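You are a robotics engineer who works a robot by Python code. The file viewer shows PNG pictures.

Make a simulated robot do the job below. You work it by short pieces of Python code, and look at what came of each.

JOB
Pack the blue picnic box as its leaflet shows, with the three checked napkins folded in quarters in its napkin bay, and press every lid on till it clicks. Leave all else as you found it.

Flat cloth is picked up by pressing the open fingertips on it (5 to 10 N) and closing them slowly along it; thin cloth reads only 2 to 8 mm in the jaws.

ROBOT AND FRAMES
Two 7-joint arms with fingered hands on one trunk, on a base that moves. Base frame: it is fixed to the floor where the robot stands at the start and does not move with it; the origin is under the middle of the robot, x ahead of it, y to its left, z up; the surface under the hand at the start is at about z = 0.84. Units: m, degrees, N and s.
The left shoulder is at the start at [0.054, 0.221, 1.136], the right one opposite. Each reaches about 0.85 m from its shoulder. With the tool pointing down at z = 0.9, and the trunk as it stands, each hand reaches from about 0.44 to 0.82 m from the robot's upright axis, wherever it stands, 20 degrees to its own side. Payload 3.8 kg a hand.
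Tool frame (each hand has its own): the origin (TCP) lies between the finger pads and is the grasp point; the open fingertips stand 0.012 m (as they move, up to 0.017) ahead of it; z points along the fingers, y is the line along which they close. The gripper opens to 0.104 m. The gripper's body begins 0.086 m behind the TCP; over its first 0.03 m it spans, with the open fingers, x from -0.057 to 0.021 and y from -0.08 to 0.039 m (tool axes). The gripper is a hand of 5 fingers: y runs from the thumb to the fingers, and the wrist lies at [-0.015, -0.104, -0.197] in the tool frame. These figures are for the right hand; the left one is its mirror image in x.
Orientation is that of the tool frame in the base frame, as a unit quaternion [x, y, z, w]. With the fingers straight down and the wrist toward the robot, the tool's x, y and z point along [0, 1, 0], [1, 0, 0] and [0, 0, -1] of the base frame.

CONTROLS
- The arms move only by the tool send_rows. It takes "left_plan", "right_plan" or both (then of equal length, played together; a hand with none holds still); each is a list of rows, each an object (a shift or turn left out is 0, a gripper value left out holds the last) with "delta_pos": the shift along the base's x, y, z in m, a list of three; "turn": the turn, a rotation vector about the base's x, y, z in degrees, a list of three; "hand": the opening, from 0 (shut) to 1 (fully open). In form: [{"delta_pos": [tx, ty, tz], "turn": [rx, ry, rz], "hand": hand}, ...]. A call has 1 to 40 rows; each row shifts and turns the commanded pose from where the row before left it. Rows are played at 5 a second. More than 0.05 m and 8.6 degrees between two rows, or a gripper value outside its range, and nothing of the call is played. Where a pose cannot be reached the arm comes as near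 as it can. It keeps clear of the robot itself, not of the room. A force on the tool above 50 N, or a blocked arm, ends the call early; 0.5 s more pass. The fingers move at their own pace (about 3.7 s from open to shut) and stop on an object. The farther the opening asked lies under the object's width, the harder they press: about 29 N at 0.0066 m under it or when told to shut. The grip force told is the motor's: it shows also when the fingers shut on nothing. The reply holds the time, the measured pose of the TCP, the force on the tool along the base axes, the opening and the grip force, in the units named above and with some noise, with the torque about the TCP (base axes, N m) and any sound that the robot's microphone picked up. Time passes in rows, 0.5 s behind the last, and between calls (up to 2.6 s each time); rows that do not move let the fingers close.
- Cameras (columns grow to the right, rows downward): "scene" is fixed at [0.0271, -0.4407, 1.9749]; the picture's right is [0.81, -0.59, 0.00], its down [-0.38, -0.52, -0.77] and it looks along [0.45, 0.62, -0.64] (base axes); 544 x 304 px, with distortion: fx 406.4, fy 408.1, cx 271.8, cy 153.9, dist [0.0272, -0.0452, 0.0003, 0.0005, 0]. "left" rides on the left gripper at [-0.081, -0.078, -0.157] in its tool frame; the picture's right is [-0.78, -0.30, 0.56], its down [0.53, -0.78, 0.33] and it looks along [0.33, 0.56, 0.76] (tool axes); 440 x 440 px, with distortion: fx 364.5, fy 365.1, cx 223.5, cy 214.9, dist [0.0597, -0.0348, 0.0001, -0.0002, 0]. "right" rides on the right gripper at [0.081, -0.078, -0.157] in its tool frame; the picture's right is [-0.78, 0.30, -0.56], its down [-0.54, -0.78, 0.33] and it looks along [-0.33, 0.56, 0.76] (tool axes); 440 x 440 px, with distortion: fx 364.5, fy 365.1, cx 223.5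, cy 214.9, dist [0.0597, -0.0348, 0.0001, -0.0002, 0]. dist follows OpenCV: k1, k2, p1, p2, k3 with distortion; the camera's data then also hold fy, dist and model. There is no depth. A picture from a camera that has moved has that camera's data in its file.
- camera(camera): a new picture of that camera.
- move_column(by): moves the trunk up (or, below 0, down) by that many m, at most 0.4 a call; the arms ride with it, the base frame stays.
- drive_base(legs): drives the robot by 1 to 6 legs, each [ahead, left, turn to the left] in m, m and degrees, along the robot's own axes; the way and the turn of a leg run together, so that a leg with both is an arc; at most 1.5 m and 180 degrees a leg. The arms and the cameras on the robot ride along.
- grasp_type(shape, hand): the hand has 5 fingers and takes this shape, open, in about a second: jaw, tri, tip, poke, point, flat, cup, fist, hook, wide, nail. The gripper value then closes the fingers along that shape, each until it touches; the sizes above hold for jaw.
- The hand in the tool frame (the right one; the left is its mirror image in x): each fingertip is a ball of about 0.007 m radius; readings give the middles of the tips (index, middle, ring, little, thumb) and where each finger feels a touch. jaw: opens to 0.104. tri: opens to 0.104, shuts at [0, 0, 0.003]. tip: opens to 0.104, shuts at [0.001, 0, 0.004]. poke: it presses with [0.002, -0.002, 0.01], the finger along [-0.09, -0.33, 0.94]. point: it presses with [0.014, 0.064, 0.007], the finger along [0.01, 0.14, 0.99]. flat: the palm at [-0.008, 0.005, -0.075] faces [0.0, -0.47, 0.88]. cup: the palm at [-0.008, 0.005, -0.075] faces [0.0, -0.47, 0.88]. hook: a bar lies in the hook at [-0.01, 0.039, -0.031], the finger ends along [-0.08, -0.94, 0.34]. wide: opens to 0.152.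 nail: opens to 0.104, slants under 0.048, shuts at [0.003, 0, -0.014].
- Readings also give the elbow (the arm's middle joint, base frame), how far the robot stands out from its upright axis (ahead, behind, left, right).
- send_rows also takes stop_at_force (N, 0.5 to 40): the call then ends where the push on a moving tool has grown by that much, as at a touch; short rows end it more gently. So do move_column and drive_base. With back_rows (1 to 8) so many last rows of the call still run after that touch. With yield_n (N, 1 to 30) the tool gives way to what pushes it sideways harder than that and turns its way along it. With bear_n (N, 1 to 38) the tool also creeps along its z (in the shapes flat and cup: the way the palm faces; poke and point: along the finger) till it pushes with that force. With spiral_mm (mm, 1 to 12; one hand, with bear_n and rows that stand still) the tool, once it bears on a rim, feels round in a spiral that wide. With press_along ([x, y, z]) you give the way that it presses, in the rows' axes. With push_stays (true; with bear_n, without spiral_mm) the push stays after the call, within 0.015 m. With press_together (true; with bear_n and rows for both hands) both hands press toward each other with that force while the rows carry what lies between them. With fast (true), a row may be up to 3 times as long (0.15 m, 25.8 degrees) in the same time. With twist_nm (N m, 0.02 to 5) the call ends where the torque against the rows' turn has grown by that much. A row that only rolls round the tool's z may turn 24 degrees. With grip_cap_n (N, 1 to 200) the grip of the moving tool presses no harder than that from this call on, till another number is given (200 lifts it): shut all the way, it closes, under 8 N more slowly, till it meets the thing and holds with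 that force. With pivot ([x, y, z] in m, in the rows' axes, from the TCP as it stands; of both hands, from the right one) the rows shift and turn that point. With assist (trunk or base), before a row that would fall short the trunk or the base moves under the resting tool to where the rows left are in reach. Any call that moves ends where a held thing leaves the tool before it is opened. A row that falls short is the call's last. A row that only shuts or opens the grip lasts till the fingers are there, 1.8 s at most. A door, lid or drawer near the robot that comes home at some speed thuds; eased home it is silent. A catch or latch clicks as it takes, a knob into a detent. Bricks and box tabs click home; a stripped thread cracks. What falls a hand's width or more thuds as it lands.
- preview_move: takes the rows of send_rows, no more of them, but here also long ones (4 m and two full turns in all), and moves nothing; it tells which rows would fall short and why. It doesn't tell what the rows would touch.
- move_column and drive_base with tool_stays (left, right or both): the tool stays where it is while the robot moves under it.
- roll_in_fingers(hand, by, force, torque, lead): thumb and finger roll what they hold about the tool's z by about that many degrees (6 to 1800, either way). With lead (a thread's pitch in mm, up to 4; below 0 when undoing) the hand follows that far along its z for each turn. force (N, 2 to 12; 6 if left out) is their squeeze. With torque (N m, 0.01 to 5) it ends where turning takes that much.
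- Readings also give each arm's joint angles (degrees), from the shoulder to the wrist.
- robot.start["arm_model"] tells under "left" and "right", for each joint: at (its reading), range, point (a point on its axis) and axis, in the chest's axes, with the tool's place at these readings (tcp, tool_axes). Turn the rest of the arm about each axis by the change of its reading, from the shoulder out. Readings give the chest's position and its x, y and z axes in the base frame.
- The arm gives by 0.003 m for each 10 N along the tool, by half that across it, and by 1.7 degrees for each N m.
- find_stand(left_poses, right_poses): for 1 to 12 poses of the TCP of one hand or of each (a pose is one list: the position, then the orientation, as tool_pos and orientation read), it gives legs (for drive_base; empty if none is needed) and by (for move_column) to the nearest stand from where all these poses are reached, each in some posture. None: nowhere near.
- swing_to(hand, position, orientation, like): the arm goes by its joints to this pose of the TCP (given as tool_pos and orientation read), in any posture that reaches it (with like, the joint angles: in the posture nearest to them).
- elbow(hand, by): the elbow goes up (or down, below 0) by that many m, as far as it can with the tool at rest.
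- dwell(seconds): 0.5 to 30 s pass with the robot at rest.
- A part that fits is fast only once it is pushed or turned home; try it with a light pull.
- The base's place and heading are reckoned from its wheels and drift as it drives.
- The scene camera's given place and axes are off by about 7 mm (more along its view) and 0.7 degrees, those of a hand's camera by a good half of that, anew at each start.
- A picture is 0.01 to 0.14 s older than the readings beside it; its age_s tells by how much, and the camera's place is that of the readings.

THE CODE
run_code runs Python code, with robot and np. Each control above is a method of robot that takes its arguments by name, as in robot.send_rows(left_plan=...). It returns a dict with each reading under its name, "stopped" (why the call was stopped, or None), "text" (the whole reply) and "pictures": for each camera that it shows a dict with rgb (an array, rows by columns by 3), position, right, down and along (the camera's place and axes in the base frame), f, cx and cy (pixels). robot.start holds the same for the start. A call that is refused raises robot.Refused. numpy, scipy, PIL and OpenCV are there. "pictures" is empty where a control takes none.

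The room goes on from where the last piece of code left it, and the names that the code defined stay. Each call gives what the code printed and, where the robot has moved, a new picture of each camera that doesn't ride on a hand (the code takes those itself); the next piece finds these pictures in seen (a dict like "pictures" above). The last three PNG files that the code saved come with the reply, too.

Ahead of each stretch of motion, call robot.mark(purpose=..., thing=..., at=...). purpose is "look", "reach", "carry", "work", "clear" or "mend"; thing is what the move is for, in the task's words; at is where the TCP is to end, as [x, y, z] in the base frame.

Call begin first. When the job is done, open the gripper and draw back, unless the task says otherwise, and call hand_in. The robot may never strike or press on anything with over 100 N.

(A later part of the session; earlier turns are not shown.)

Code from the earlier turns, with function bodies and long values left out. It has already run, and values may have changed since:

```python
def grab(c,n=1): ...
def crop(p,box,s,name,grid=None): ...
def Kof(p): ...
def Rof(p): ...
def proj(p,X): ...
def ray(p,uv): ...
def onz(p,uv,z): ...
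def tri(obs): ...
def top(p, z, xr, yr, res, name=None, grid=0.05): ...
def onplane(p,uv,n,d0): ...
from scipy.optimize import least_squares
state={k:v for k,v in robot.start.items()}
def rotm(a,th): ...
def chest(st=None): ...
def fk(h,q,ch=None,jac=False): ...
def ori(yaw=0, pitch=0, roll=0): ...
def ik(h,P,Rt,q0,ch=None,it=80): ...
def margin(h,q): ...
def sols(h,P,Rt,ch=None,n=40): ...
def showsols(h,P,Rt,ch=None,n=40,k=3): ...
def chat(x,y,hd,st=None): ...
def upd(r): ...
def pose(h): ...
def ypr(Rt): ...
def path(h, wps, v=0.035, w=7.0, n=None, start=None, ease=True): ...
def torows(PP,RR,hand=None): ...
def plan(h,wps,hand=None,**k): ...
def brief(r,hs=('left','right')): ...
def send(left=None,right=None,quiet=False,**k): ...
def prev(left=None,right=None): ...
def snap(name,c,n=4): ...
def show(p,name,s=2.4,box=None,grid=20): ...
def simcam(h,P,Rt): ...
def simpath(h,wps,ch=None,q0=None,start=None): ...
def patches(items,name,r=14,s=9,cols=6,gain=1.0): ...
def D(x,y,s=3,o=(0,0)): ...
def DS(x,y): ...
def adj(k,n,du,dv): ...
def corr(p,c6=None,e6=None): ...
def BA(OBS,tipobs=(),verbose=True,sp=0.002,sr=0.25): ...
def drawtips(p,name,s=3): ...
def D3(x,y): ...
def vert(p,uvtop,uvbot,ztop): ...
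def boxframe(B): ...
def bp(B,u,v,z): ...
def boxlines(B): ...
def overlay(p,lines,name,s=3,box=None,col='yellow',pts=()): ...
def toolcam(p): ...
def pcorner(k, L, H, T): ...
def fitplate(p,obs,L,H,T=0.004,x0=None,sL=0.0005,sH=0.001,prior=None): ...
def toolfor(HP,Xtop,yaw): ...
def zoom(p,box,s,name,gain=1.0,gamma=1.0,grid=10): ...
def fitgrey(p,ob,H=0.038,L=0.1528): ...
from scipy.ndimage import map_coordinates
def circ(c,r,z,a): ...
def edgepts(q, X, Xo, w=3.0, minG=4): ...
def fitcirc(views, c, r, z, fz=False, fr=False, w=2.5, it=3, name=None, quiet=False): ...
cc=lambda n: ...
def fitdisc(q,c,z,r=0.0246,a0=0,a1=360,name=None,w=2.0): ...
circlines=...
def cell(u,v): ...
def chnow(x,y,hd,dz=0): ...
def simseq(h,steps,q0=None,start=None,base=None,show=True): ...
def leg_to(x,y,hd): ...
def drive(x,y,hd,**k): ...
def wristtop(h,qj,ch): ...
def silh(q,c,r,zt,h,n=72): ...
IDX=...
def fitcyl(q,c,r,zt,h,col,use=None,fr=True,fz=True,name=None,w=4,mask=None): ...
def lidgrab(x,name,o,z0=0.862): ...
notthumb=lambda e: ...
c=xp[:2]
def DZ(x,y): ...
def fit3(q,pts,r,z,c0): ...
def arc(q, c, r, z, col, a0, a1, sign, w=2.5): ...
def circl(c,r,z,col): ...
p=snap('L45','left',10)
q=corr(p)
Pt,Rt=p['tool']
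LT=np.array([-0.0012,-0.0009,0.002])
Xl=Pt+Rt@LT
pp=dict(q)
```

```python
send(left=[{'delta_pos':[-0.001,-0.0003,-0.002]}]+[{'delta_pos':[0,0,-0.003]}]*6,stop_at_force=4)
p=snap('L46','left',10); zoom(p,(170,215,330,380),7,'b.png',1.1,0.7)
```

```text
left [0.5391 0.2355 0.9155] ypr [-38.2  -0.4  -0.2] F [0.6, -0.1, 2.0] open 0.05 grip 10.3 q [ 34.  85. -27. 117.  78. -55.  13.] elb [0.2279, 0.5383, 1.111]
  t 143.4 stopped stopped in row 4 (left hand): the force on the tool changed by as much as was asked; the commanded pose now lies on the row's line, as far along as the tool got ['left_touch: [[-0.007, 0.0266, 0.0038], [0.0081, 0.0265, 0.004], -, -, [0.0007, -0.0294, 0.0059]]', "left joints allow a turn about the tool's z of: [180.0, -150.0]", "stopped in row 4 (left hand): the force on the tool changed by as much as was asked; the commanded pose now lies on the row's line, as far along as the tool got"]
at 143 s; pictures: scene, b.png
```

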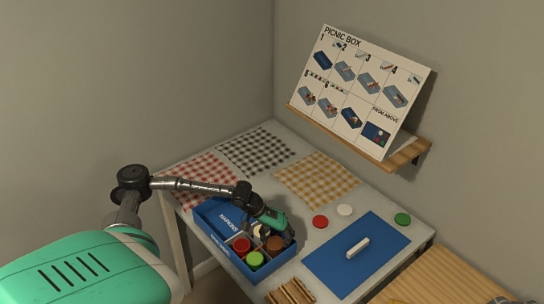

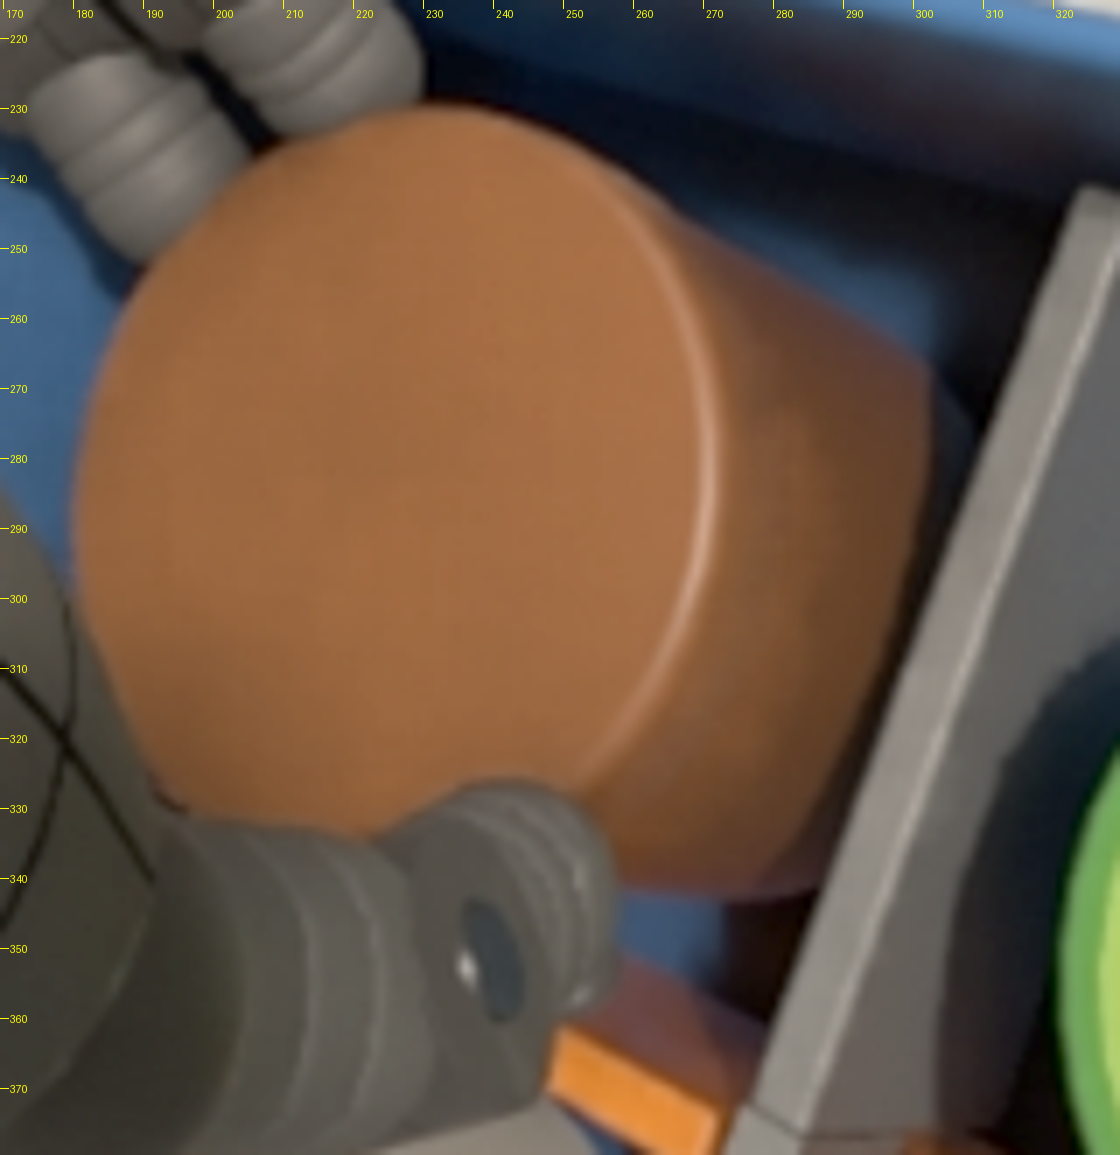

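```python
robot.mark(purpose='work',thing='brown lid',at=[0.539,0.2355,0.909])
r=send(left=[{'hand':0.0}]+[{'delta_pos':[0,0,-0.002]}]*6,grip_cap_n=22,stop_at_force=32)
print(r['text'])
p=snap('L47','left',10); zoom(p,(170,215,330,380),7,'b.png',1.1,0.7)
```

```text
left [0.5391 0.2355 0.9136] ypr [-38.2   0.1   0.1] F [1.0, -0.4, 18.2] open 0.0456 grip 22.2 q [ 34.  85. -27. 116.  77. -54.  13.] elb [0.2279, 0.5383, 1.111]
  t 145.1 stopped None ['left_touch: [[-0.007, 0.0266, 0.004], [0.0083, 0.0266, 0.004], -, -, [0.0005, -0.0292, 0.0049]]', "left joints allow a turn about the tool's z of: [180.0, -150.0]"]
t: 145.1
left_tool_pos: [0.5391, 0.2355, 0.9136]
left_orientation: [0.9, 0.437, 0.001, 0.0]
left_wrist_force: [1.0, -0.4, 18.2]
left_ft_torque: [0.15, 0.19, 0.0]
left_opening: 0.0456
left_grip_force: 22.2
left_shape: tri
left_fingertips: [[-0.0089, 0.0312, 0.0039], [0.0087, 0.0312, 0.0031], [0.0254, -0.0046, -0.0655], [0.0363, -0.0047, -0.0707], [0.0005, -0.0333, 0.0034]]
left_touch: [[-0.007, 0.0266, 0.004], [0.0083, 0.0266, 0.004], -, -, [0.0005, -0.0292, 0.0049]]
left_joint angles: [33.9, 84.6, -27.3, 116.5, 77.1, -54.1, 12.7]
left_elbow: [0.2279, 0.5383, 1.111]
right_tool_pos: [0.3453, -0.3339, 1.0612]
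right_orientation: [0.814, 0.575, 0.05, 0.07]
right_wrist_force: [-0.4, -0.2, -0.3]
right_ft_torque: [0.03, -0.08, 0.02]
right_opening: 0.1037
right_grip_force: 0.1
right_shape: jaw
right_fingertips: [[0.0059, 0.0581, 0.0027], [-0.0108, 0.0593, 0.0039], [-0.028, 0.0592, 0.0007], [-0.0429, 0.0571, -0.0187], [-0.0001, -0.0589, 0.0017]]
right_joint angles: [82.8, 78.1, -54.0, 127.0, -114.9, 76.3, -132.1]
right_elbow: [-0.0699, -0.4309, 1.1311]
left joints allow a turn about the tool's z of: [180.0, -150.0]
trunk travel left (down, up): [-0.216, 0.241]
robot x, y, heading: [-0.0325, 0.0836, -19.8]
stands out: [0.57, 0.35, 0.58, 0.58]
chest position: [-0.021, 0.0832, 1.1426]
chest axes: [[0.9314, -0.3312, -0.1506], [0.3352, 0.9421, 0.0012], [0.1415, -0.0517, 0.9886]]
at 145 s; pictures: scene, b.png
```

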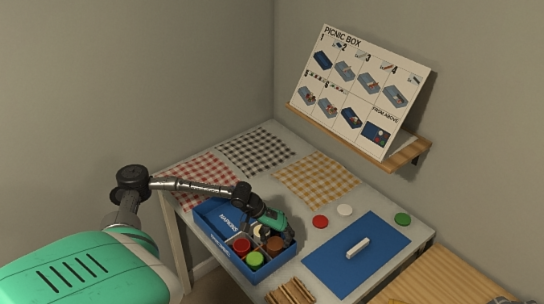

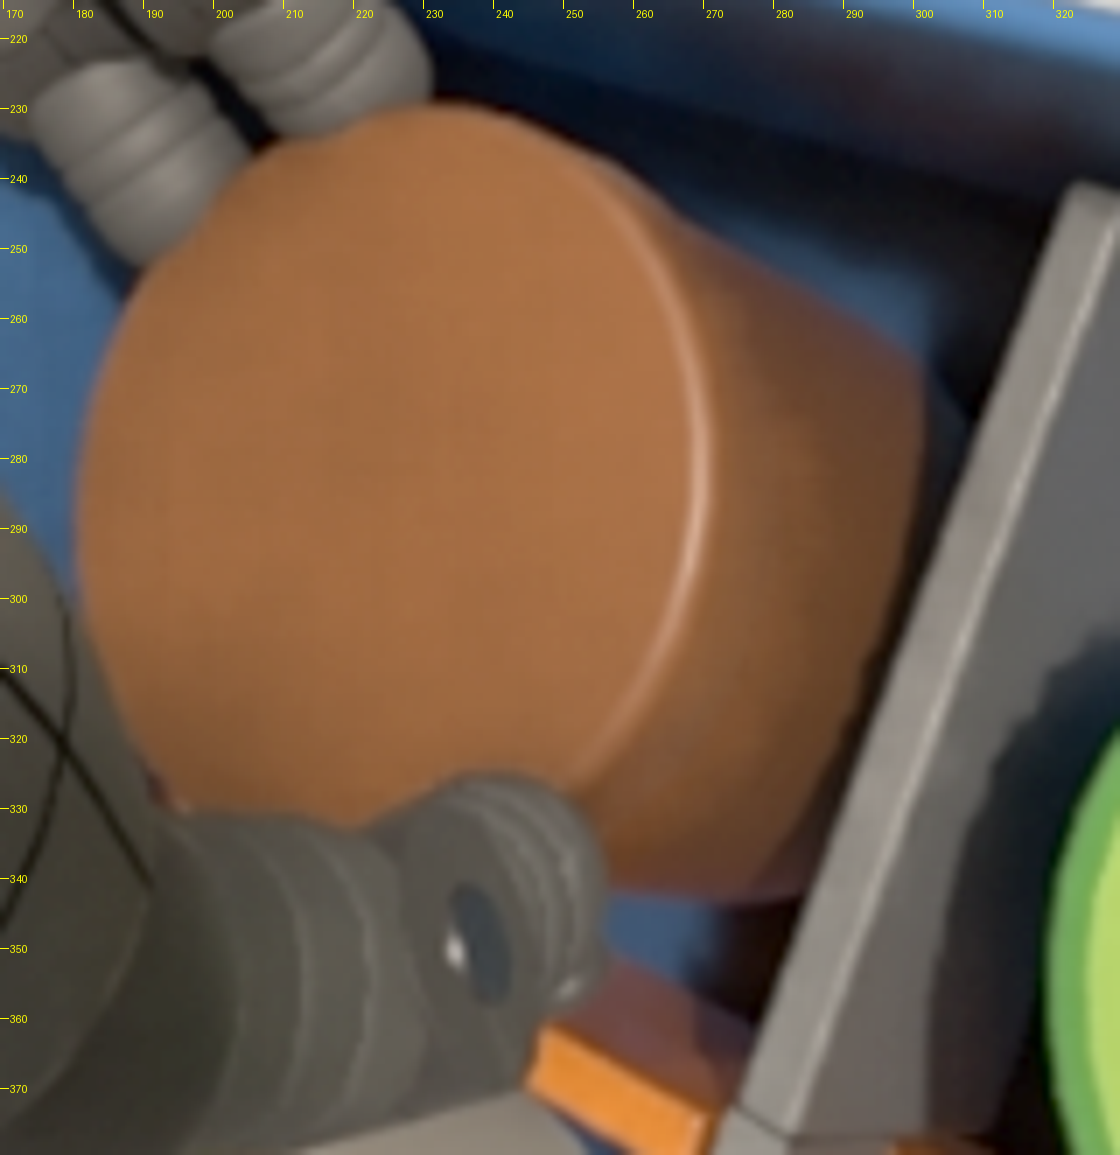

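```python
r=send(left=[{'delta_pos':[0,0,-0.002]}]*5,stop_at_force=20)
print([l for l in r['text'].split('\n') if not l.startswith(('left_','right_'))])
p=snap('L48','left',10); zoom(p,(170,215,330,380),7,'b.png',1.1,0.7)
```

```text
left [0.5395 0.2349 0.9071] ypr [-38.2   0.5   0.3] F [-0.1, -0.2, 24.7] open 0.0466 grip 21.5 q [ 33.  85. -28. 116.  76. -52.  13.] elb [0.228, 0.5381, 1.1102]
  t 146.6 stopped None ['left_touch: [[-0.0082, 0.0271, 0.0033], [0.0072, 0.0269, 0.0035], -, -, [0.001, -0.0287, 0.0021]]', "left joints allow a turn about the tool's z of: [180.0, -150.0]", 'heard: snap']
['t: 146.6', "left joints allow a turn about the tool's z of: [180.0, -150.0]", 'trunk travel left (down, up): [-0.216, 0.241]', 'robot x, y, heading: [-0.0325, 0.0836, -19.8]', 'stands out: [0.57, 0.35, 0.58, 0.58]', 'chest position: [-0.0215, 0.0833, 1.1425]', 'chest axes: [[0.9315, -0.3312, -0.1502], [0.3352, 0.9422, 0.0013], [0.1411, -0.0516, 0.9887]]', 'heard: snap']
at 147 s; pictures: scene, b.png
```

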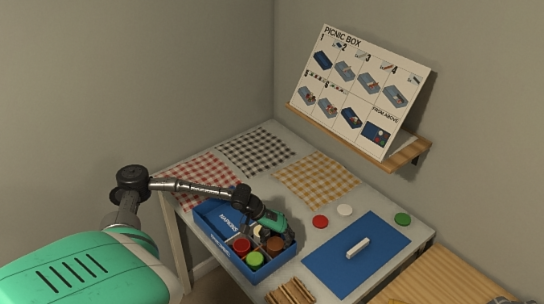

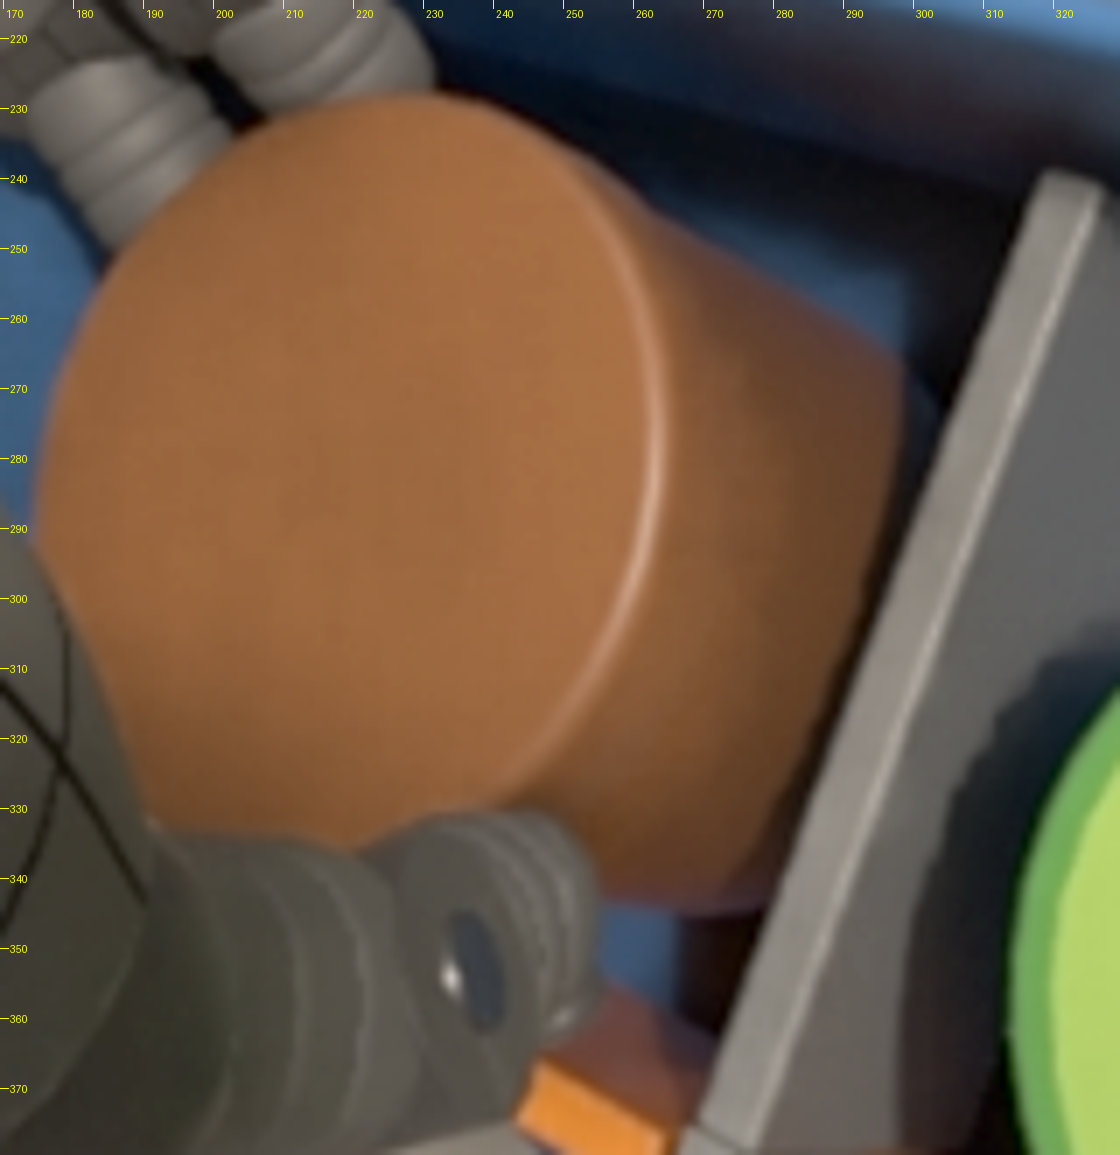

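```python
r=send(left=[{'delta_pos':[0,0,0.005]}]*4+[{},{}])
p=snap('L49','left',10); zoom(p,(170,215,330,380),7,'b.png',1.1,0.7)
```

```text
left [0.5383 0.2361 0.9124] ypr [-38.2  -0.3  -0.1] F [0.0, -0.4, -1.4] open 0.0457 grip 21.7 q [ 34.  85. -27. 117.  77. -54.  13.] elb [0.2269, 0.5392, 1.1119]
  t 147.8 stopped None ['left_mean force: [-0.05, -0.14, -1.36]', 'left_touch: [[-0.0086, 0.0272, 0.0043], [0.0083, 0.0266, 0.0043], -, -, [0.0012, -0.0285, 0.0032]]', 'right_mean force: [-0.67, 0.03, -0.26]', "left joints allow a turn about the tool's z of: [180.0, -150.0]"]
at 148 s; pictures: scene, b.png
```

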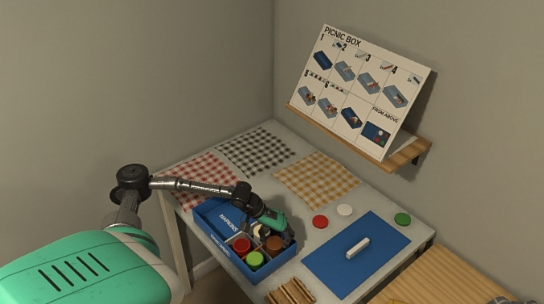

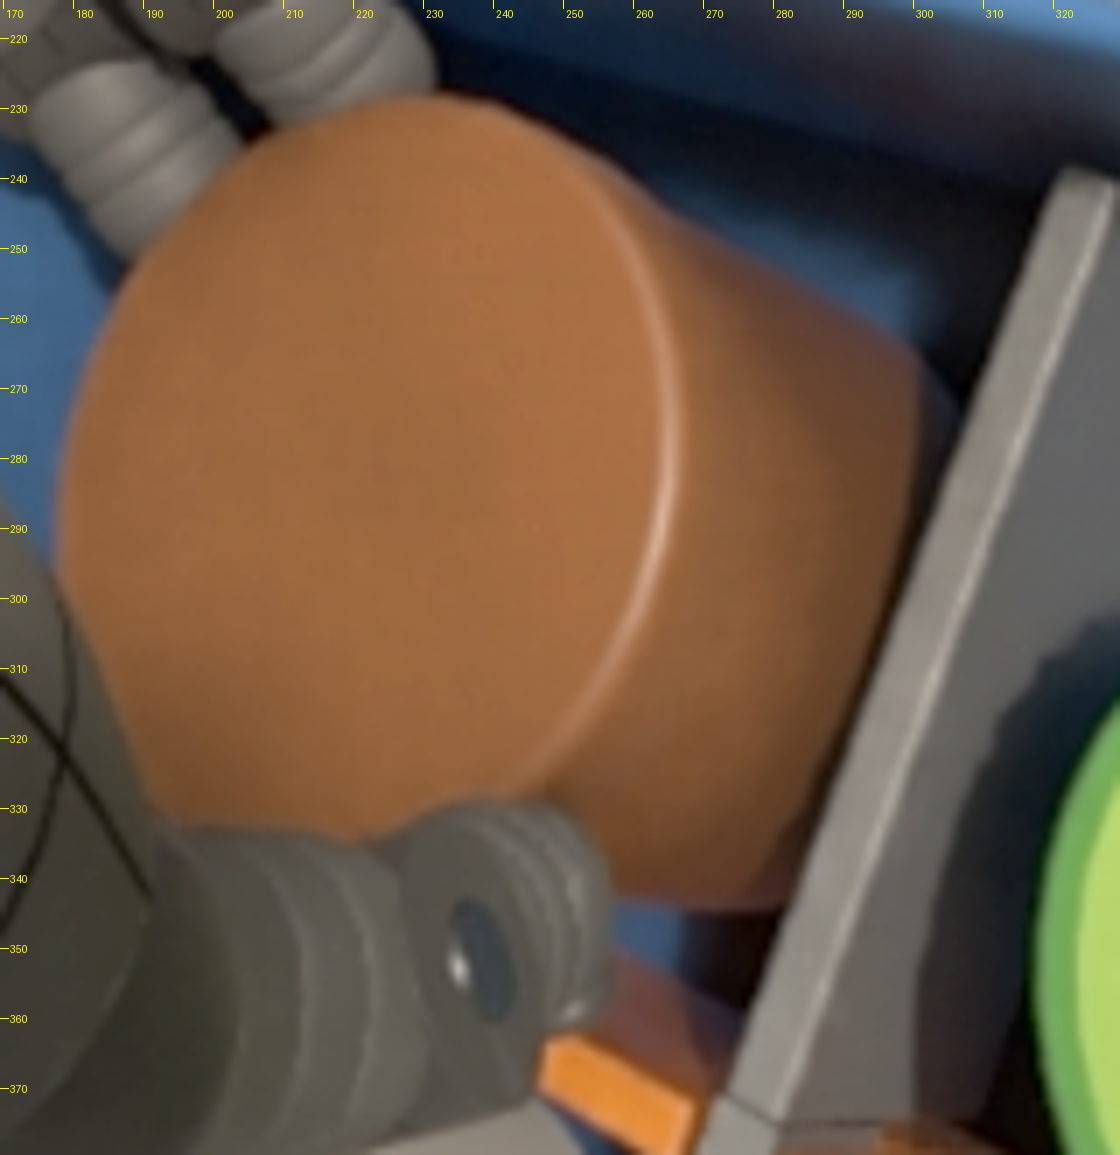

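```python
send(left=[{'delta_pos':[0,0,-0.002]}]*3,stop_at_force=2.5)
robot.mark(purpose='clear',thing='brown lid',at=[0.54,0.236,0.94])
send(left=[{'hand':0.6},{'delta_pos':[0,0,0.008]},{'delta_pos':[0,0,0.022]}],quiet=True); print(pose('left')[0],state['left_opening'])
tp=[0.761,0.258,0.885]; o=ori(-25)
robot.mark(purpose='reach',thing='red lid',at=tp)
rows=plan('left',[([0.58,0.24,0.95],ori(-36)),([0.735,0.255,0.93],ori(-27)),(tp,o)],hand=0.74)
if prev(left=rows+[{'delta_pos':[0,0,-0.03]}]):
    send(left=rows)
    p=snap('L50','left',8); q=corr(p)
    x=fitcyl(q,tp[:2],0.0286,0.855,0.011,'red',name='b.png',w=8)
    overlay(q,circlines(x[:2],x[2],0.855),'a.png',2.5)
```

```text
left [0.5393 0.2356 0.9099] ypr [-38.2  -0.3  -0. ] F [-0.8, -0.1, 0.6] open 0.0457 grip 22.0 q [ 34.  85. -27. 117.  77. -54.  13.] elb [0.228, 0.538, 1.1112]
  t 149.1 stopped stopped in row 3 (left hand): the force on the tool changed by as much as was asked; the commanded pose now lies on the row's line, as far along as the tool got ['left_touch: [[-0.0082, 0.0271, 0.0035], [0.0081, 0.0274, 0.0042], -, -, [0.0013, -0.0293, 0.003]]', "left joints allow a turn about the tool's z of: [180.0, -150.0]", "stopped in row 3 (left hand): the force on the tool changed by as much as was asked; the commanded pose now lies on the row's line, as far along as the tool got"]
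[0.539  0.2357 0.9402] 0.0619
every row is in reach
left [0.7612 0.2583 0.8839] ypr [-25.1  -0.2   0.1] F [-0.2, 0.2, 0.1] open 0.0755 grip 0.0 q [ 69.  42. -35.  51.  58. -64. -11.] elb [0.352, 0.3791, 1.043]
  t 153.5 stopped None ["left joints allow a turn about the tool's z of: [20.0, -90.0]"]
cyl [0.7555 0.2572 0.0286 0.855 ] med 1.52 70
at 154 s; pictures: scene, b.png, a.png
```

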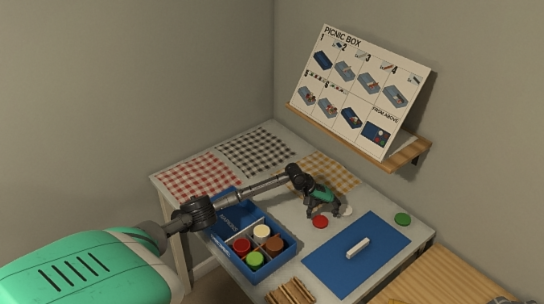

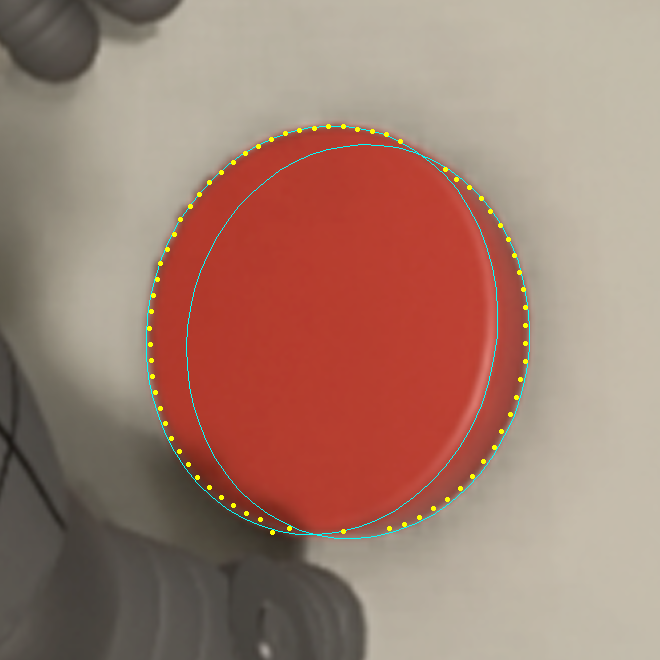

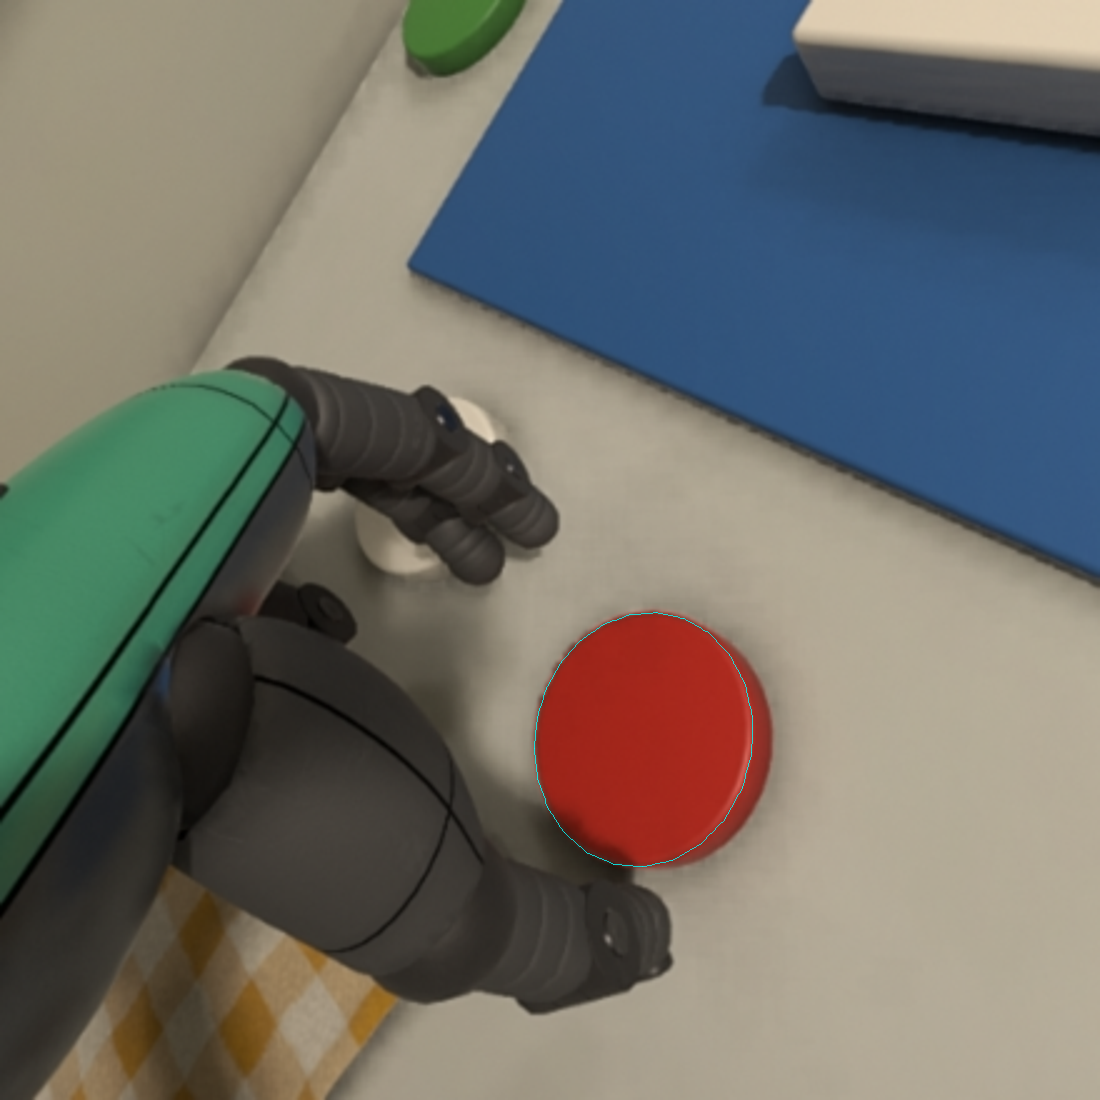

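```python
xp=fitcirc([(cc('L38'),0,360)],[0.4537,0.3035],0.0246,0.9,fz=True,fr=True,name='c.png',w=5,it=5)
xp2=fitcirc([(cc('L41'),-150,30)],[0.4537,0.3035],0.0246,0.9,fz=True,fr=True,w=3,it=5)
lidgrab([0.7565,0.2576],'red lid',o,z0=0.864)
snap('L51','left',4); Pt,_=pose('left')
c=xp[:2]; o=ori(-41); tp=[c[0],c[1],0.926]
robot.mark(purpose='carry',thing='red lid',at=[c[0],c[1],0.91])
rows=plan('left',[([Pt[0]-0.002,Pt[1],0.88],ori(-25)),([0.70,0.265,0.945],ori(-28)),([0.6,0.28,0.955],ori(-34)),([c[0]+0.015,c[1]-0.003,0.948],ori(-40)),(tp,o)],v=0.028)
if 0.046<state['left_opening']<0.056 and prev(left=rows):
    send(left=rows)
    p=snap('L52','left',10); zoom(p,(170,215,330,380),8,'a.png',1.1,0.7)
```

```text
circle [0.453  0.3051 0.0246 0.9   ] med 0.82 35
circle [0.4546 0.3013 0.0246 0.9   ] med 0.39 19
left [0.7571 0.2574 0.8566] ypr [-25.    0.5   0.1] F [0.0, 0.1, 0.8] open 0.076 grip 0.1 q [ 65.  42. -34.  53.  58. -60. -11.] elb [0.346, 0.3821, 1.0299]
  t 156.4 stopped None ['left_touch: [-, [0.0103, 0.0462, 0.0119], -, -, -]', "left joints allow a turn about the tool's z of: [20.0, -90.0]", 'a touch in row 5; it went on from row 6']
left [0.7571 0.2575 0.8567] ypr [-25.    0.4   0. ] F [0.1, -0.3, 0.7] open 0.0503 grip 10.3 q [ 65.  42. -34.  53.  58. -60. -11.] elb [0.346, 0.3821, 1.0299]
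  t 158.3 stopped None ['left_mean force: [0.14, -0.13, 0.36]', 'left_touch: [[-0.0079, 0.0282, 0.0044], [0.0074, 0.0281, 0.004], -, -, [-0.0005, -0.029, 0.0035]]', 'right_mean force: [-0.55, 0.08, -0.14]', "left joints allow a turn about the tool's z of: [20.0, -90.0]"]
every row is in reach
left [0.452  0.3047 0.9259] ypr [-41.    0.   -0.5] F [-0.1, 0.3, -0.3] open 0.05 grip 10.3 q [ 41. 121. -49. 131. 108. -28.  -7.] elb [0.129, 0.5449, 1.2581]
  t 162.0 stopped None ['left_touch: [[-0.0088, 0.0281, 0.0036], [0.0081, 0.0272, 0.0035], -, -, [-0.0003, -0.0289, 0.0042]]', "left joints allow a turn about the tool's z of: [180.0, 0.0]"]
at 162 s; pictures: scene, c.png, a.png
```

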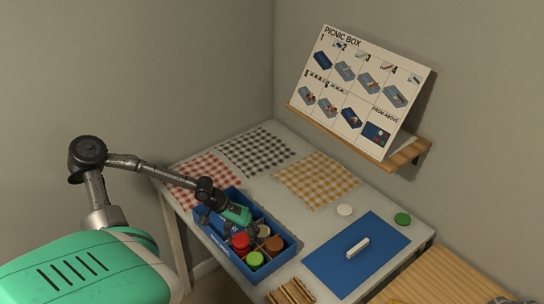

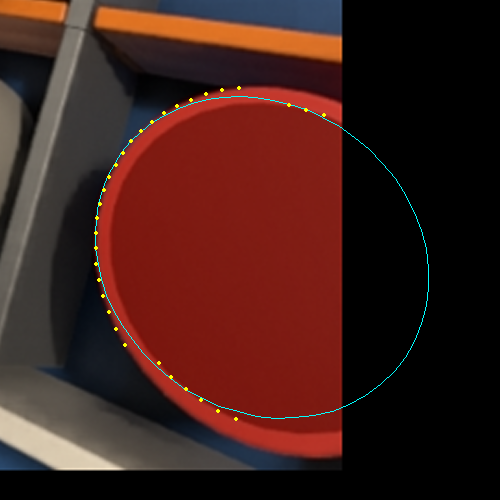

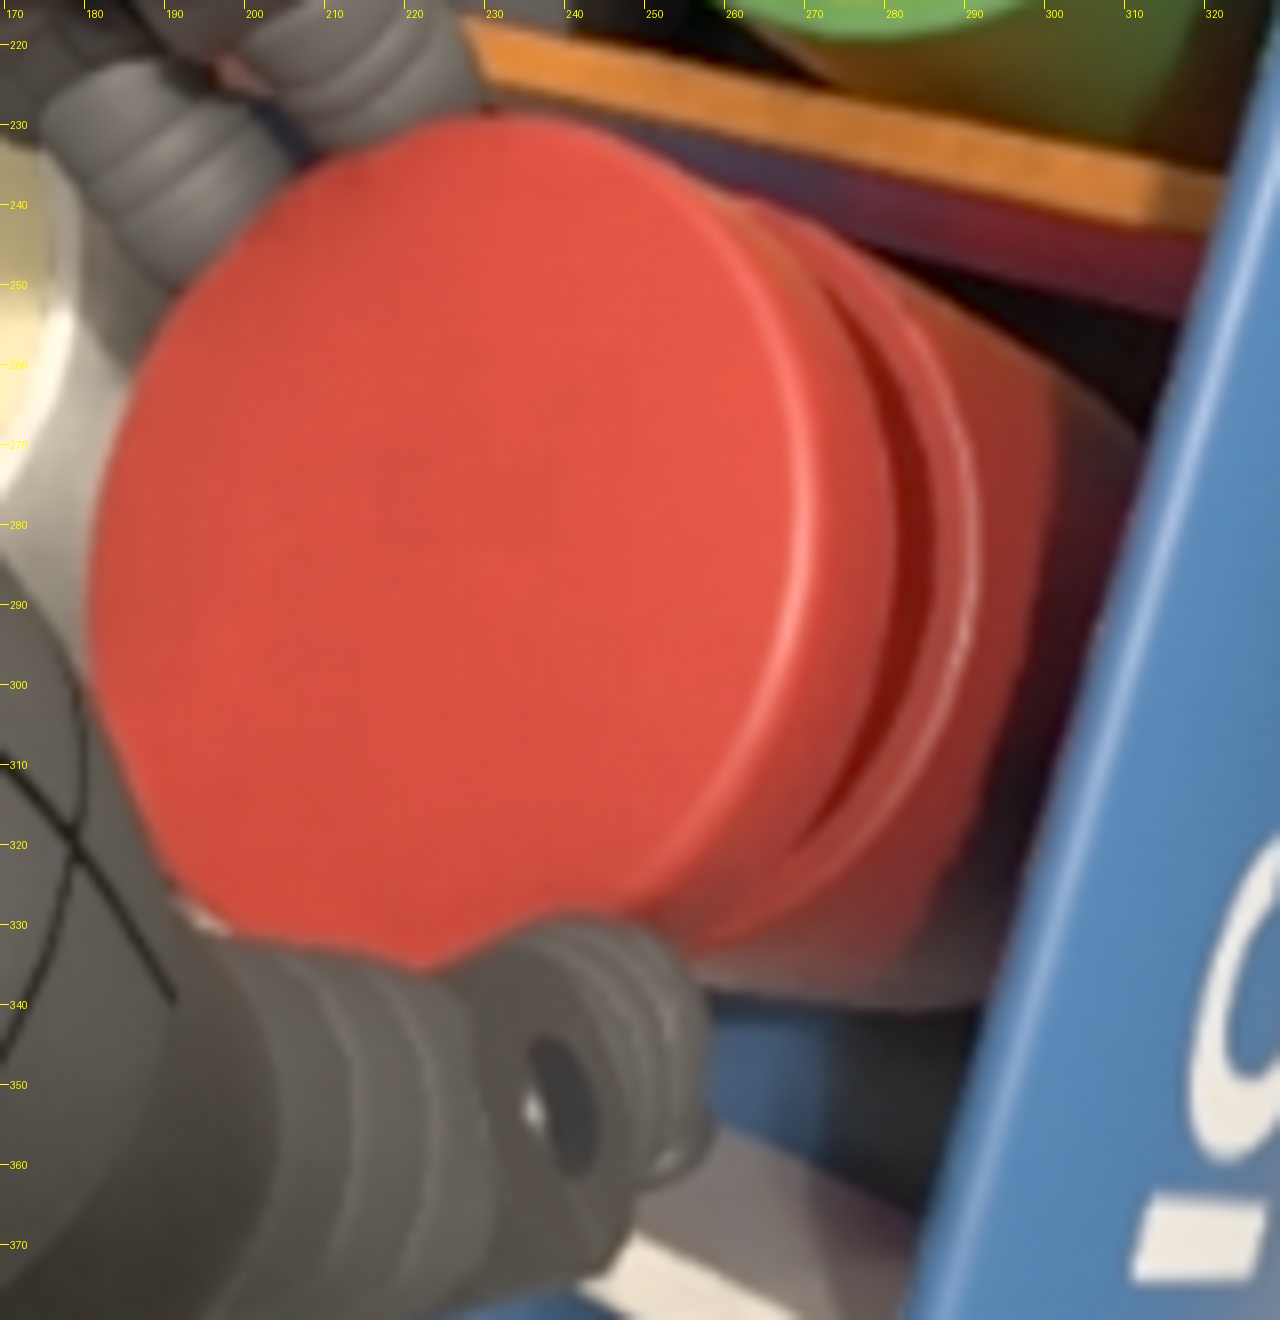

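```python
def DZ8(x,y): return D(x,y,8,(170,215))
q=corr(p); Pt,Rt=p['tool']; Xl=Pt+Rt@LT
a1=fit3(q,[DZ8(*u) for u in((820,280),(890,382),(936,540),(920,660),(860,780),(795,850))],0.0246,0.902,Pt)
a2=fit3(q,[DZ8(*u) for u in((900,310),(965,470),(975,560),(950,700),(880,820),(780,905))],0.0268,0.902,Pt)
a3=fit3(q,[DZ8(*u) for u in((820,280),(870,390),(897,540),(880,670),(840,775),(790,850))],0.0286,Xl[2]-0.011,Pt)
print(Xl,a1,a2,a3)
d=(a1[0]+a2[0])/2-a3[0]; print(d)
if np.linalg.norm(d)<0.006:
    send(left=[{'delta_pos':[d[0],d[1],-0.003]}]+[{'delta_pos':[0,0,-0.003]}]*6,stop_at_force=4)
    p=snap('L53','left',10); zoom(p,(170,215,330,380),7,'b.png',1.1,0.7)
```

```text
[0.4505 0.3044 0.9239] (array([0.4496, 0.3023]), np.float64(0.0004537609199727101)) (array([0.449 , 0.3019]), np.float64(0.0002519610415204626)) (array([0.4503, 0.3046]), np.float64(0.00025216108701019493))
[-0.001  -0.0025]
left [0.4511 0.3023 0.9123] ypr [-41.    0.   -0.5] F [-0.2, 0.2, 1.8] open 0.0502 grip 9.9 q [ 39. 120. -50. 131. 104. -26.  -5.] elb [0.1362, 0.544, 1.256]
  t 163.8 stopped stopped in row 7 (left hand): the force on the tool changed by as much as was asked; the commanded pose now lies on the row's line, as far along as the tool got ['left_touch: [[-0.0081, 0.0288, 0.0037], [0.0084, 0.0271, 0.004], -, -, [-0.0008, -0.0287, 0.0037]]', "left joints allow a turn about the tool's z of: [190.0, 0.0]", "stopped in row 7 (left hand): the force on the tool changed by as much as was asked; the commanded pose now lies on the row's line, as far along as the tool got"]
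at 164 s; pictures: scene, b.png
```

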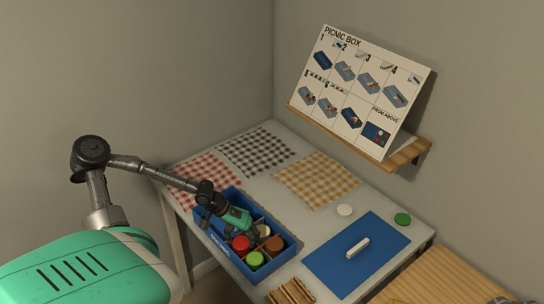

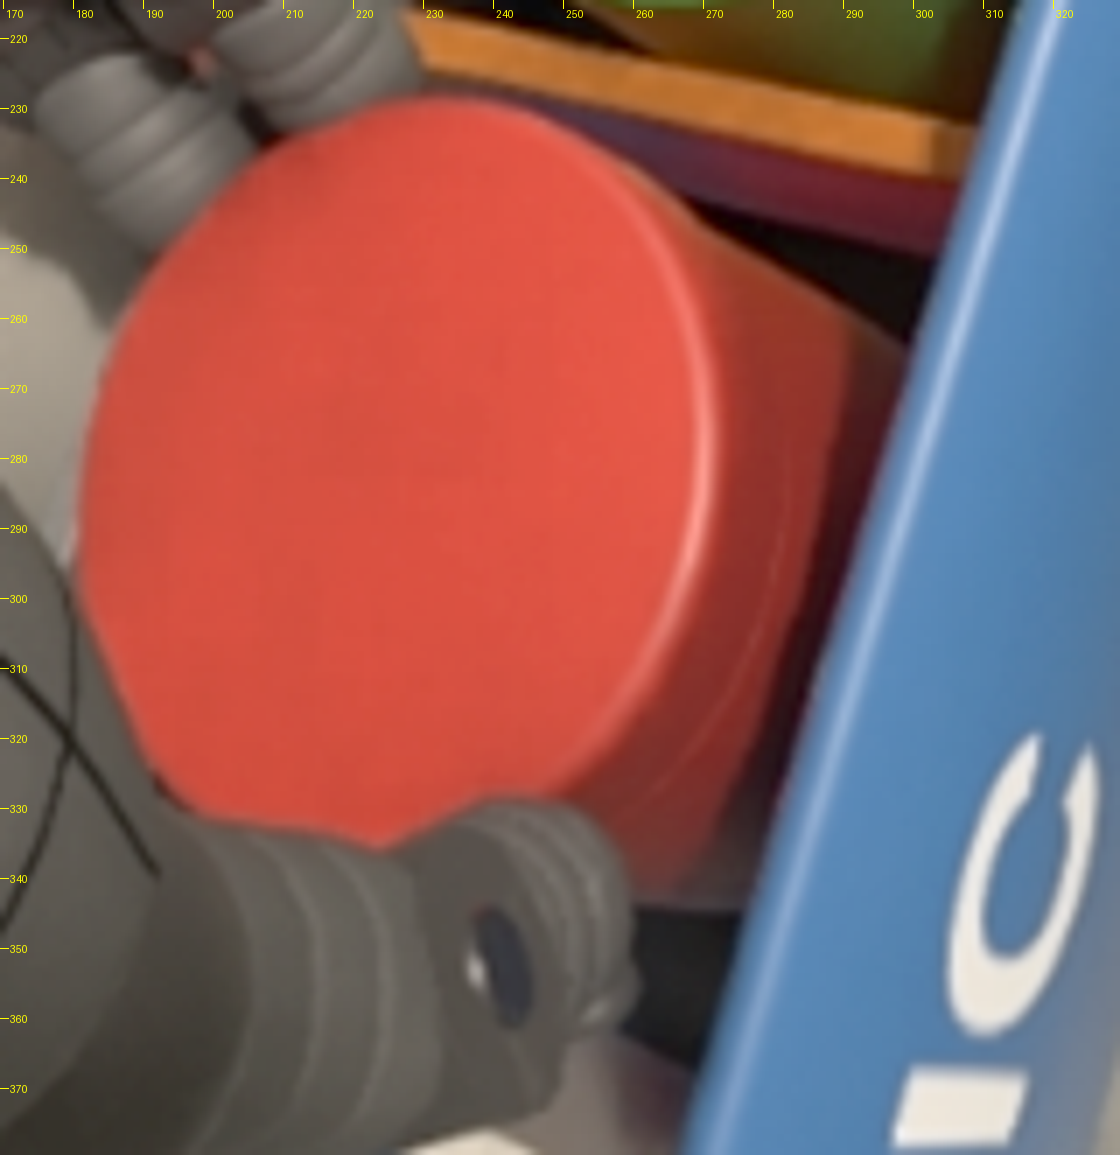

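```python
robot.mark(purpose='work',thing='red lid',at=[0.45,0.302,0.908])
r=send(left=[{'delta_pos':[-0.001,0,0.0005],'hand':0.0},{}]+[{'delta_pos':[0,0,-0.0025]}]*8,grip_cap_n=27,stop_at_force=36)
p=snap('L54','left',10); zoom(p,(170,215,330,380),6,'b.png',1.1,0.7)
```

```text
left [0.4517 0.3013 0.9059] ypr [-41.    0.7   0.3] F [-1.1, 1.3, 27.6] open 0.0449 grip 27.3 q [ 38. 119. -50. 131. 101. -24.  -3.] elb [0.1411, 0.544, 1.2551]
  t 166.2 stopped None ['left_touch: [[-0.0081, 0.0259, 0.0037], [0.0082, 0.0248, 0.0021], -, -, [0.001, -0.0309, 0.0037]]', "left joints allow a turn about the tool's z of: [0.0, 0.0]", 'heard: snap']
at 166 s; pictures: scene, b.png
```

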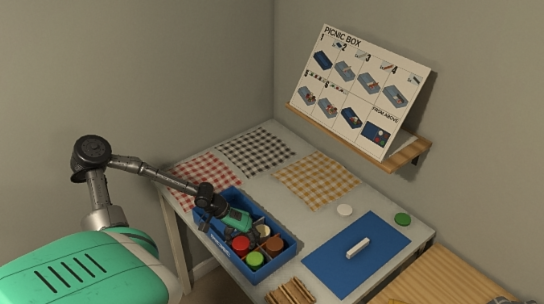

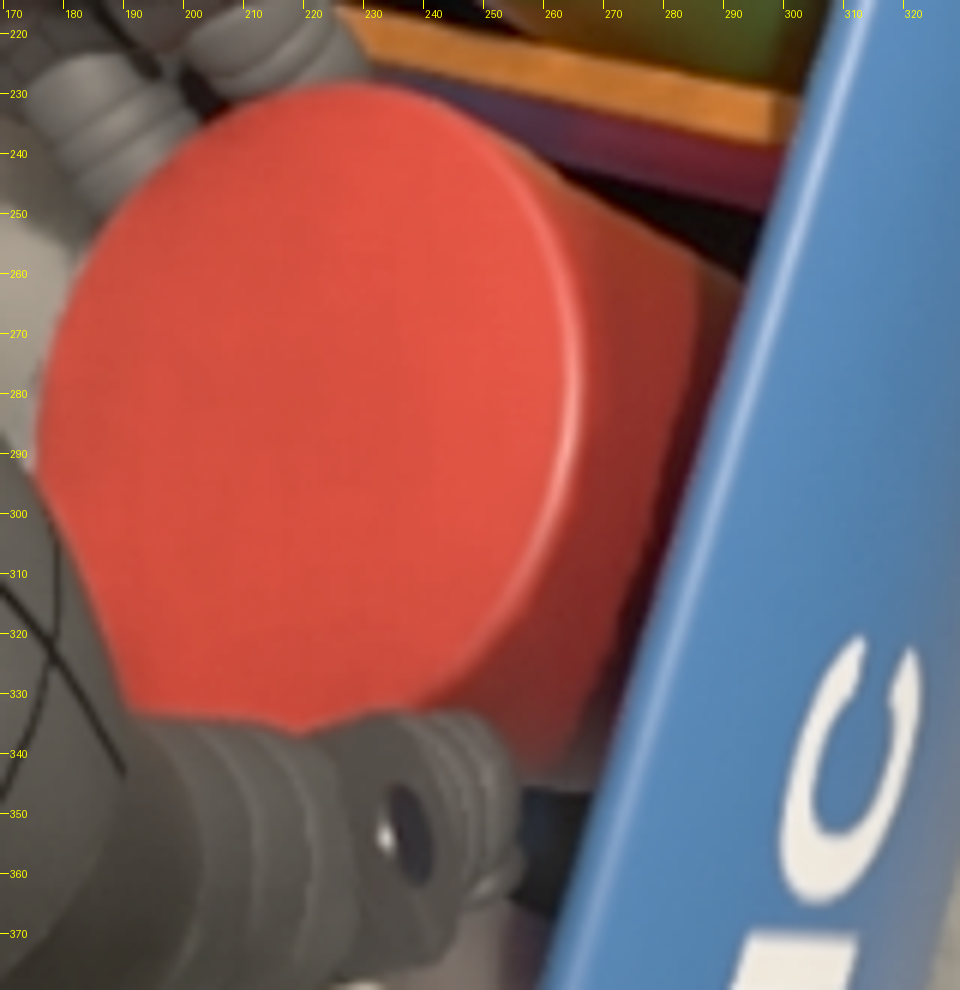

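```python
robot.mark(purpose='clear',thing='red lid',at=[0.45,0.302,0.955])
send(left=[{'delta_pos':[0,0,0.0055]}]*3+[{'hand':0.6},{'delta_pos':[0,0,0.008]},{'delta_pos':[0,0,0.022]},{'delta_pos':[0.01,0,0.015]}],quiet=True); print(pose('left')[0],state['left_opening'])
tp=[0.871,0.252,0.885]; o=ori(-8)
robot.mark(purpose='reach',thing='white lid',at=tp)
drive(0.06,0.075,-20)
wps=[([0.62,0.28,0.955],ori(-33)),([0.83,0.255,0.925],ori(-10)),(tp,o)]
for qq,e in simpath('left',wps)[-5:]: 
    w,t=wristtop('left',qq,None); print(qq.round(),round(e,4),w,round(t,3),fk('left',qq)[2][3])
rows=plan('left',wps,hand=0.74)
if prev(left=rows+[{'delta_pos':[0,0,-0.03]}]):
    send(left=rows)
    p=snap('L55','left',8); q=corr(p)
    x=fitcyl(q,tp[:2],0.0286,0.854,0.011,'white',use='far',name='b.png',w=10)
    overlay(q,circlines(x[:2],x[2],0.854),'a.png',2.5)
```

```text
[0.4605 0.3028 0.9543] 0.0622
[ 0.09   0.023 -0.2  ] -> [0.0628, 0.0809, -19.9] [0.0709, 0.0755, 1.1441] [0.57, 0.38, 0.55, 0.57]
left [0.5518 0.2924 0.9556] ypr [-41.   -0.2  -0.1] F [-0.4, 0.2, 0.0] open 0.0622 grip 0.0 q [ 44. 120. -45. 130. 110. -33.  -7.] elb [0.2199, 0.5371, 1.257]
right [ 0.4367 -0.343   1.0624] ypr [-19.6  10.1  -0.1] F [-0.5, 0.1, 0.0] open 0.1037 grip 0.1 q [  83.   78.  -54.  127. -115.   76. -132.] elb [0.021, -0.4391, 1.1322]
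  t 170.4 stopped None []
[ 56.  53. -27.  81.  51. -74.  13.] 0.0 [0.6927 0.3002 1.1332] 1.168 [0.4063 0.4276 1.0323]
[ 62.  47. -29.  72.  47. -73.  13.] 0.0 [0.72   0.2912 1.1255] 1.16 [0.4234 0.4015 1.0344]
[ 66.  43. -31.  62.  44. -70.  12.] 0.0 [0.745  0.2853 1.1119] 1.146 [0.4372 0.3766 1.0388]
[ 68.  39. -33.  53.  43. -66.   9.] 0.0 [0.762  0.2825 1.092 ] 1.125 [0.4454 0.3575 1.0414]
[ 70.  37. -33.  48.  42. -64.   8.] 0.0 [0.7696 0.2814 1.0822] 1.115 [0.4493 0.3475 1.0437]
every row is in reach
left [0.8732 0.2524 0.8839] ypr [-7.9  0.  -0.2] F [0.0, 0.2, -0.1] open 0.0758 grip 0.1 q [ 69.  37. -32.  49.  42. -64.   8.] elb [0.4519, 0.3481, 1.042]
  t 173.5 stopped None ["left joints allow a turn about the tool's z of: [30.0, -60.0]"]
cyl [0.8661 0.2458 0.0286 0.854 ] med 0.04 34
at 174 s; pictures: scene, b.png, a.png
```

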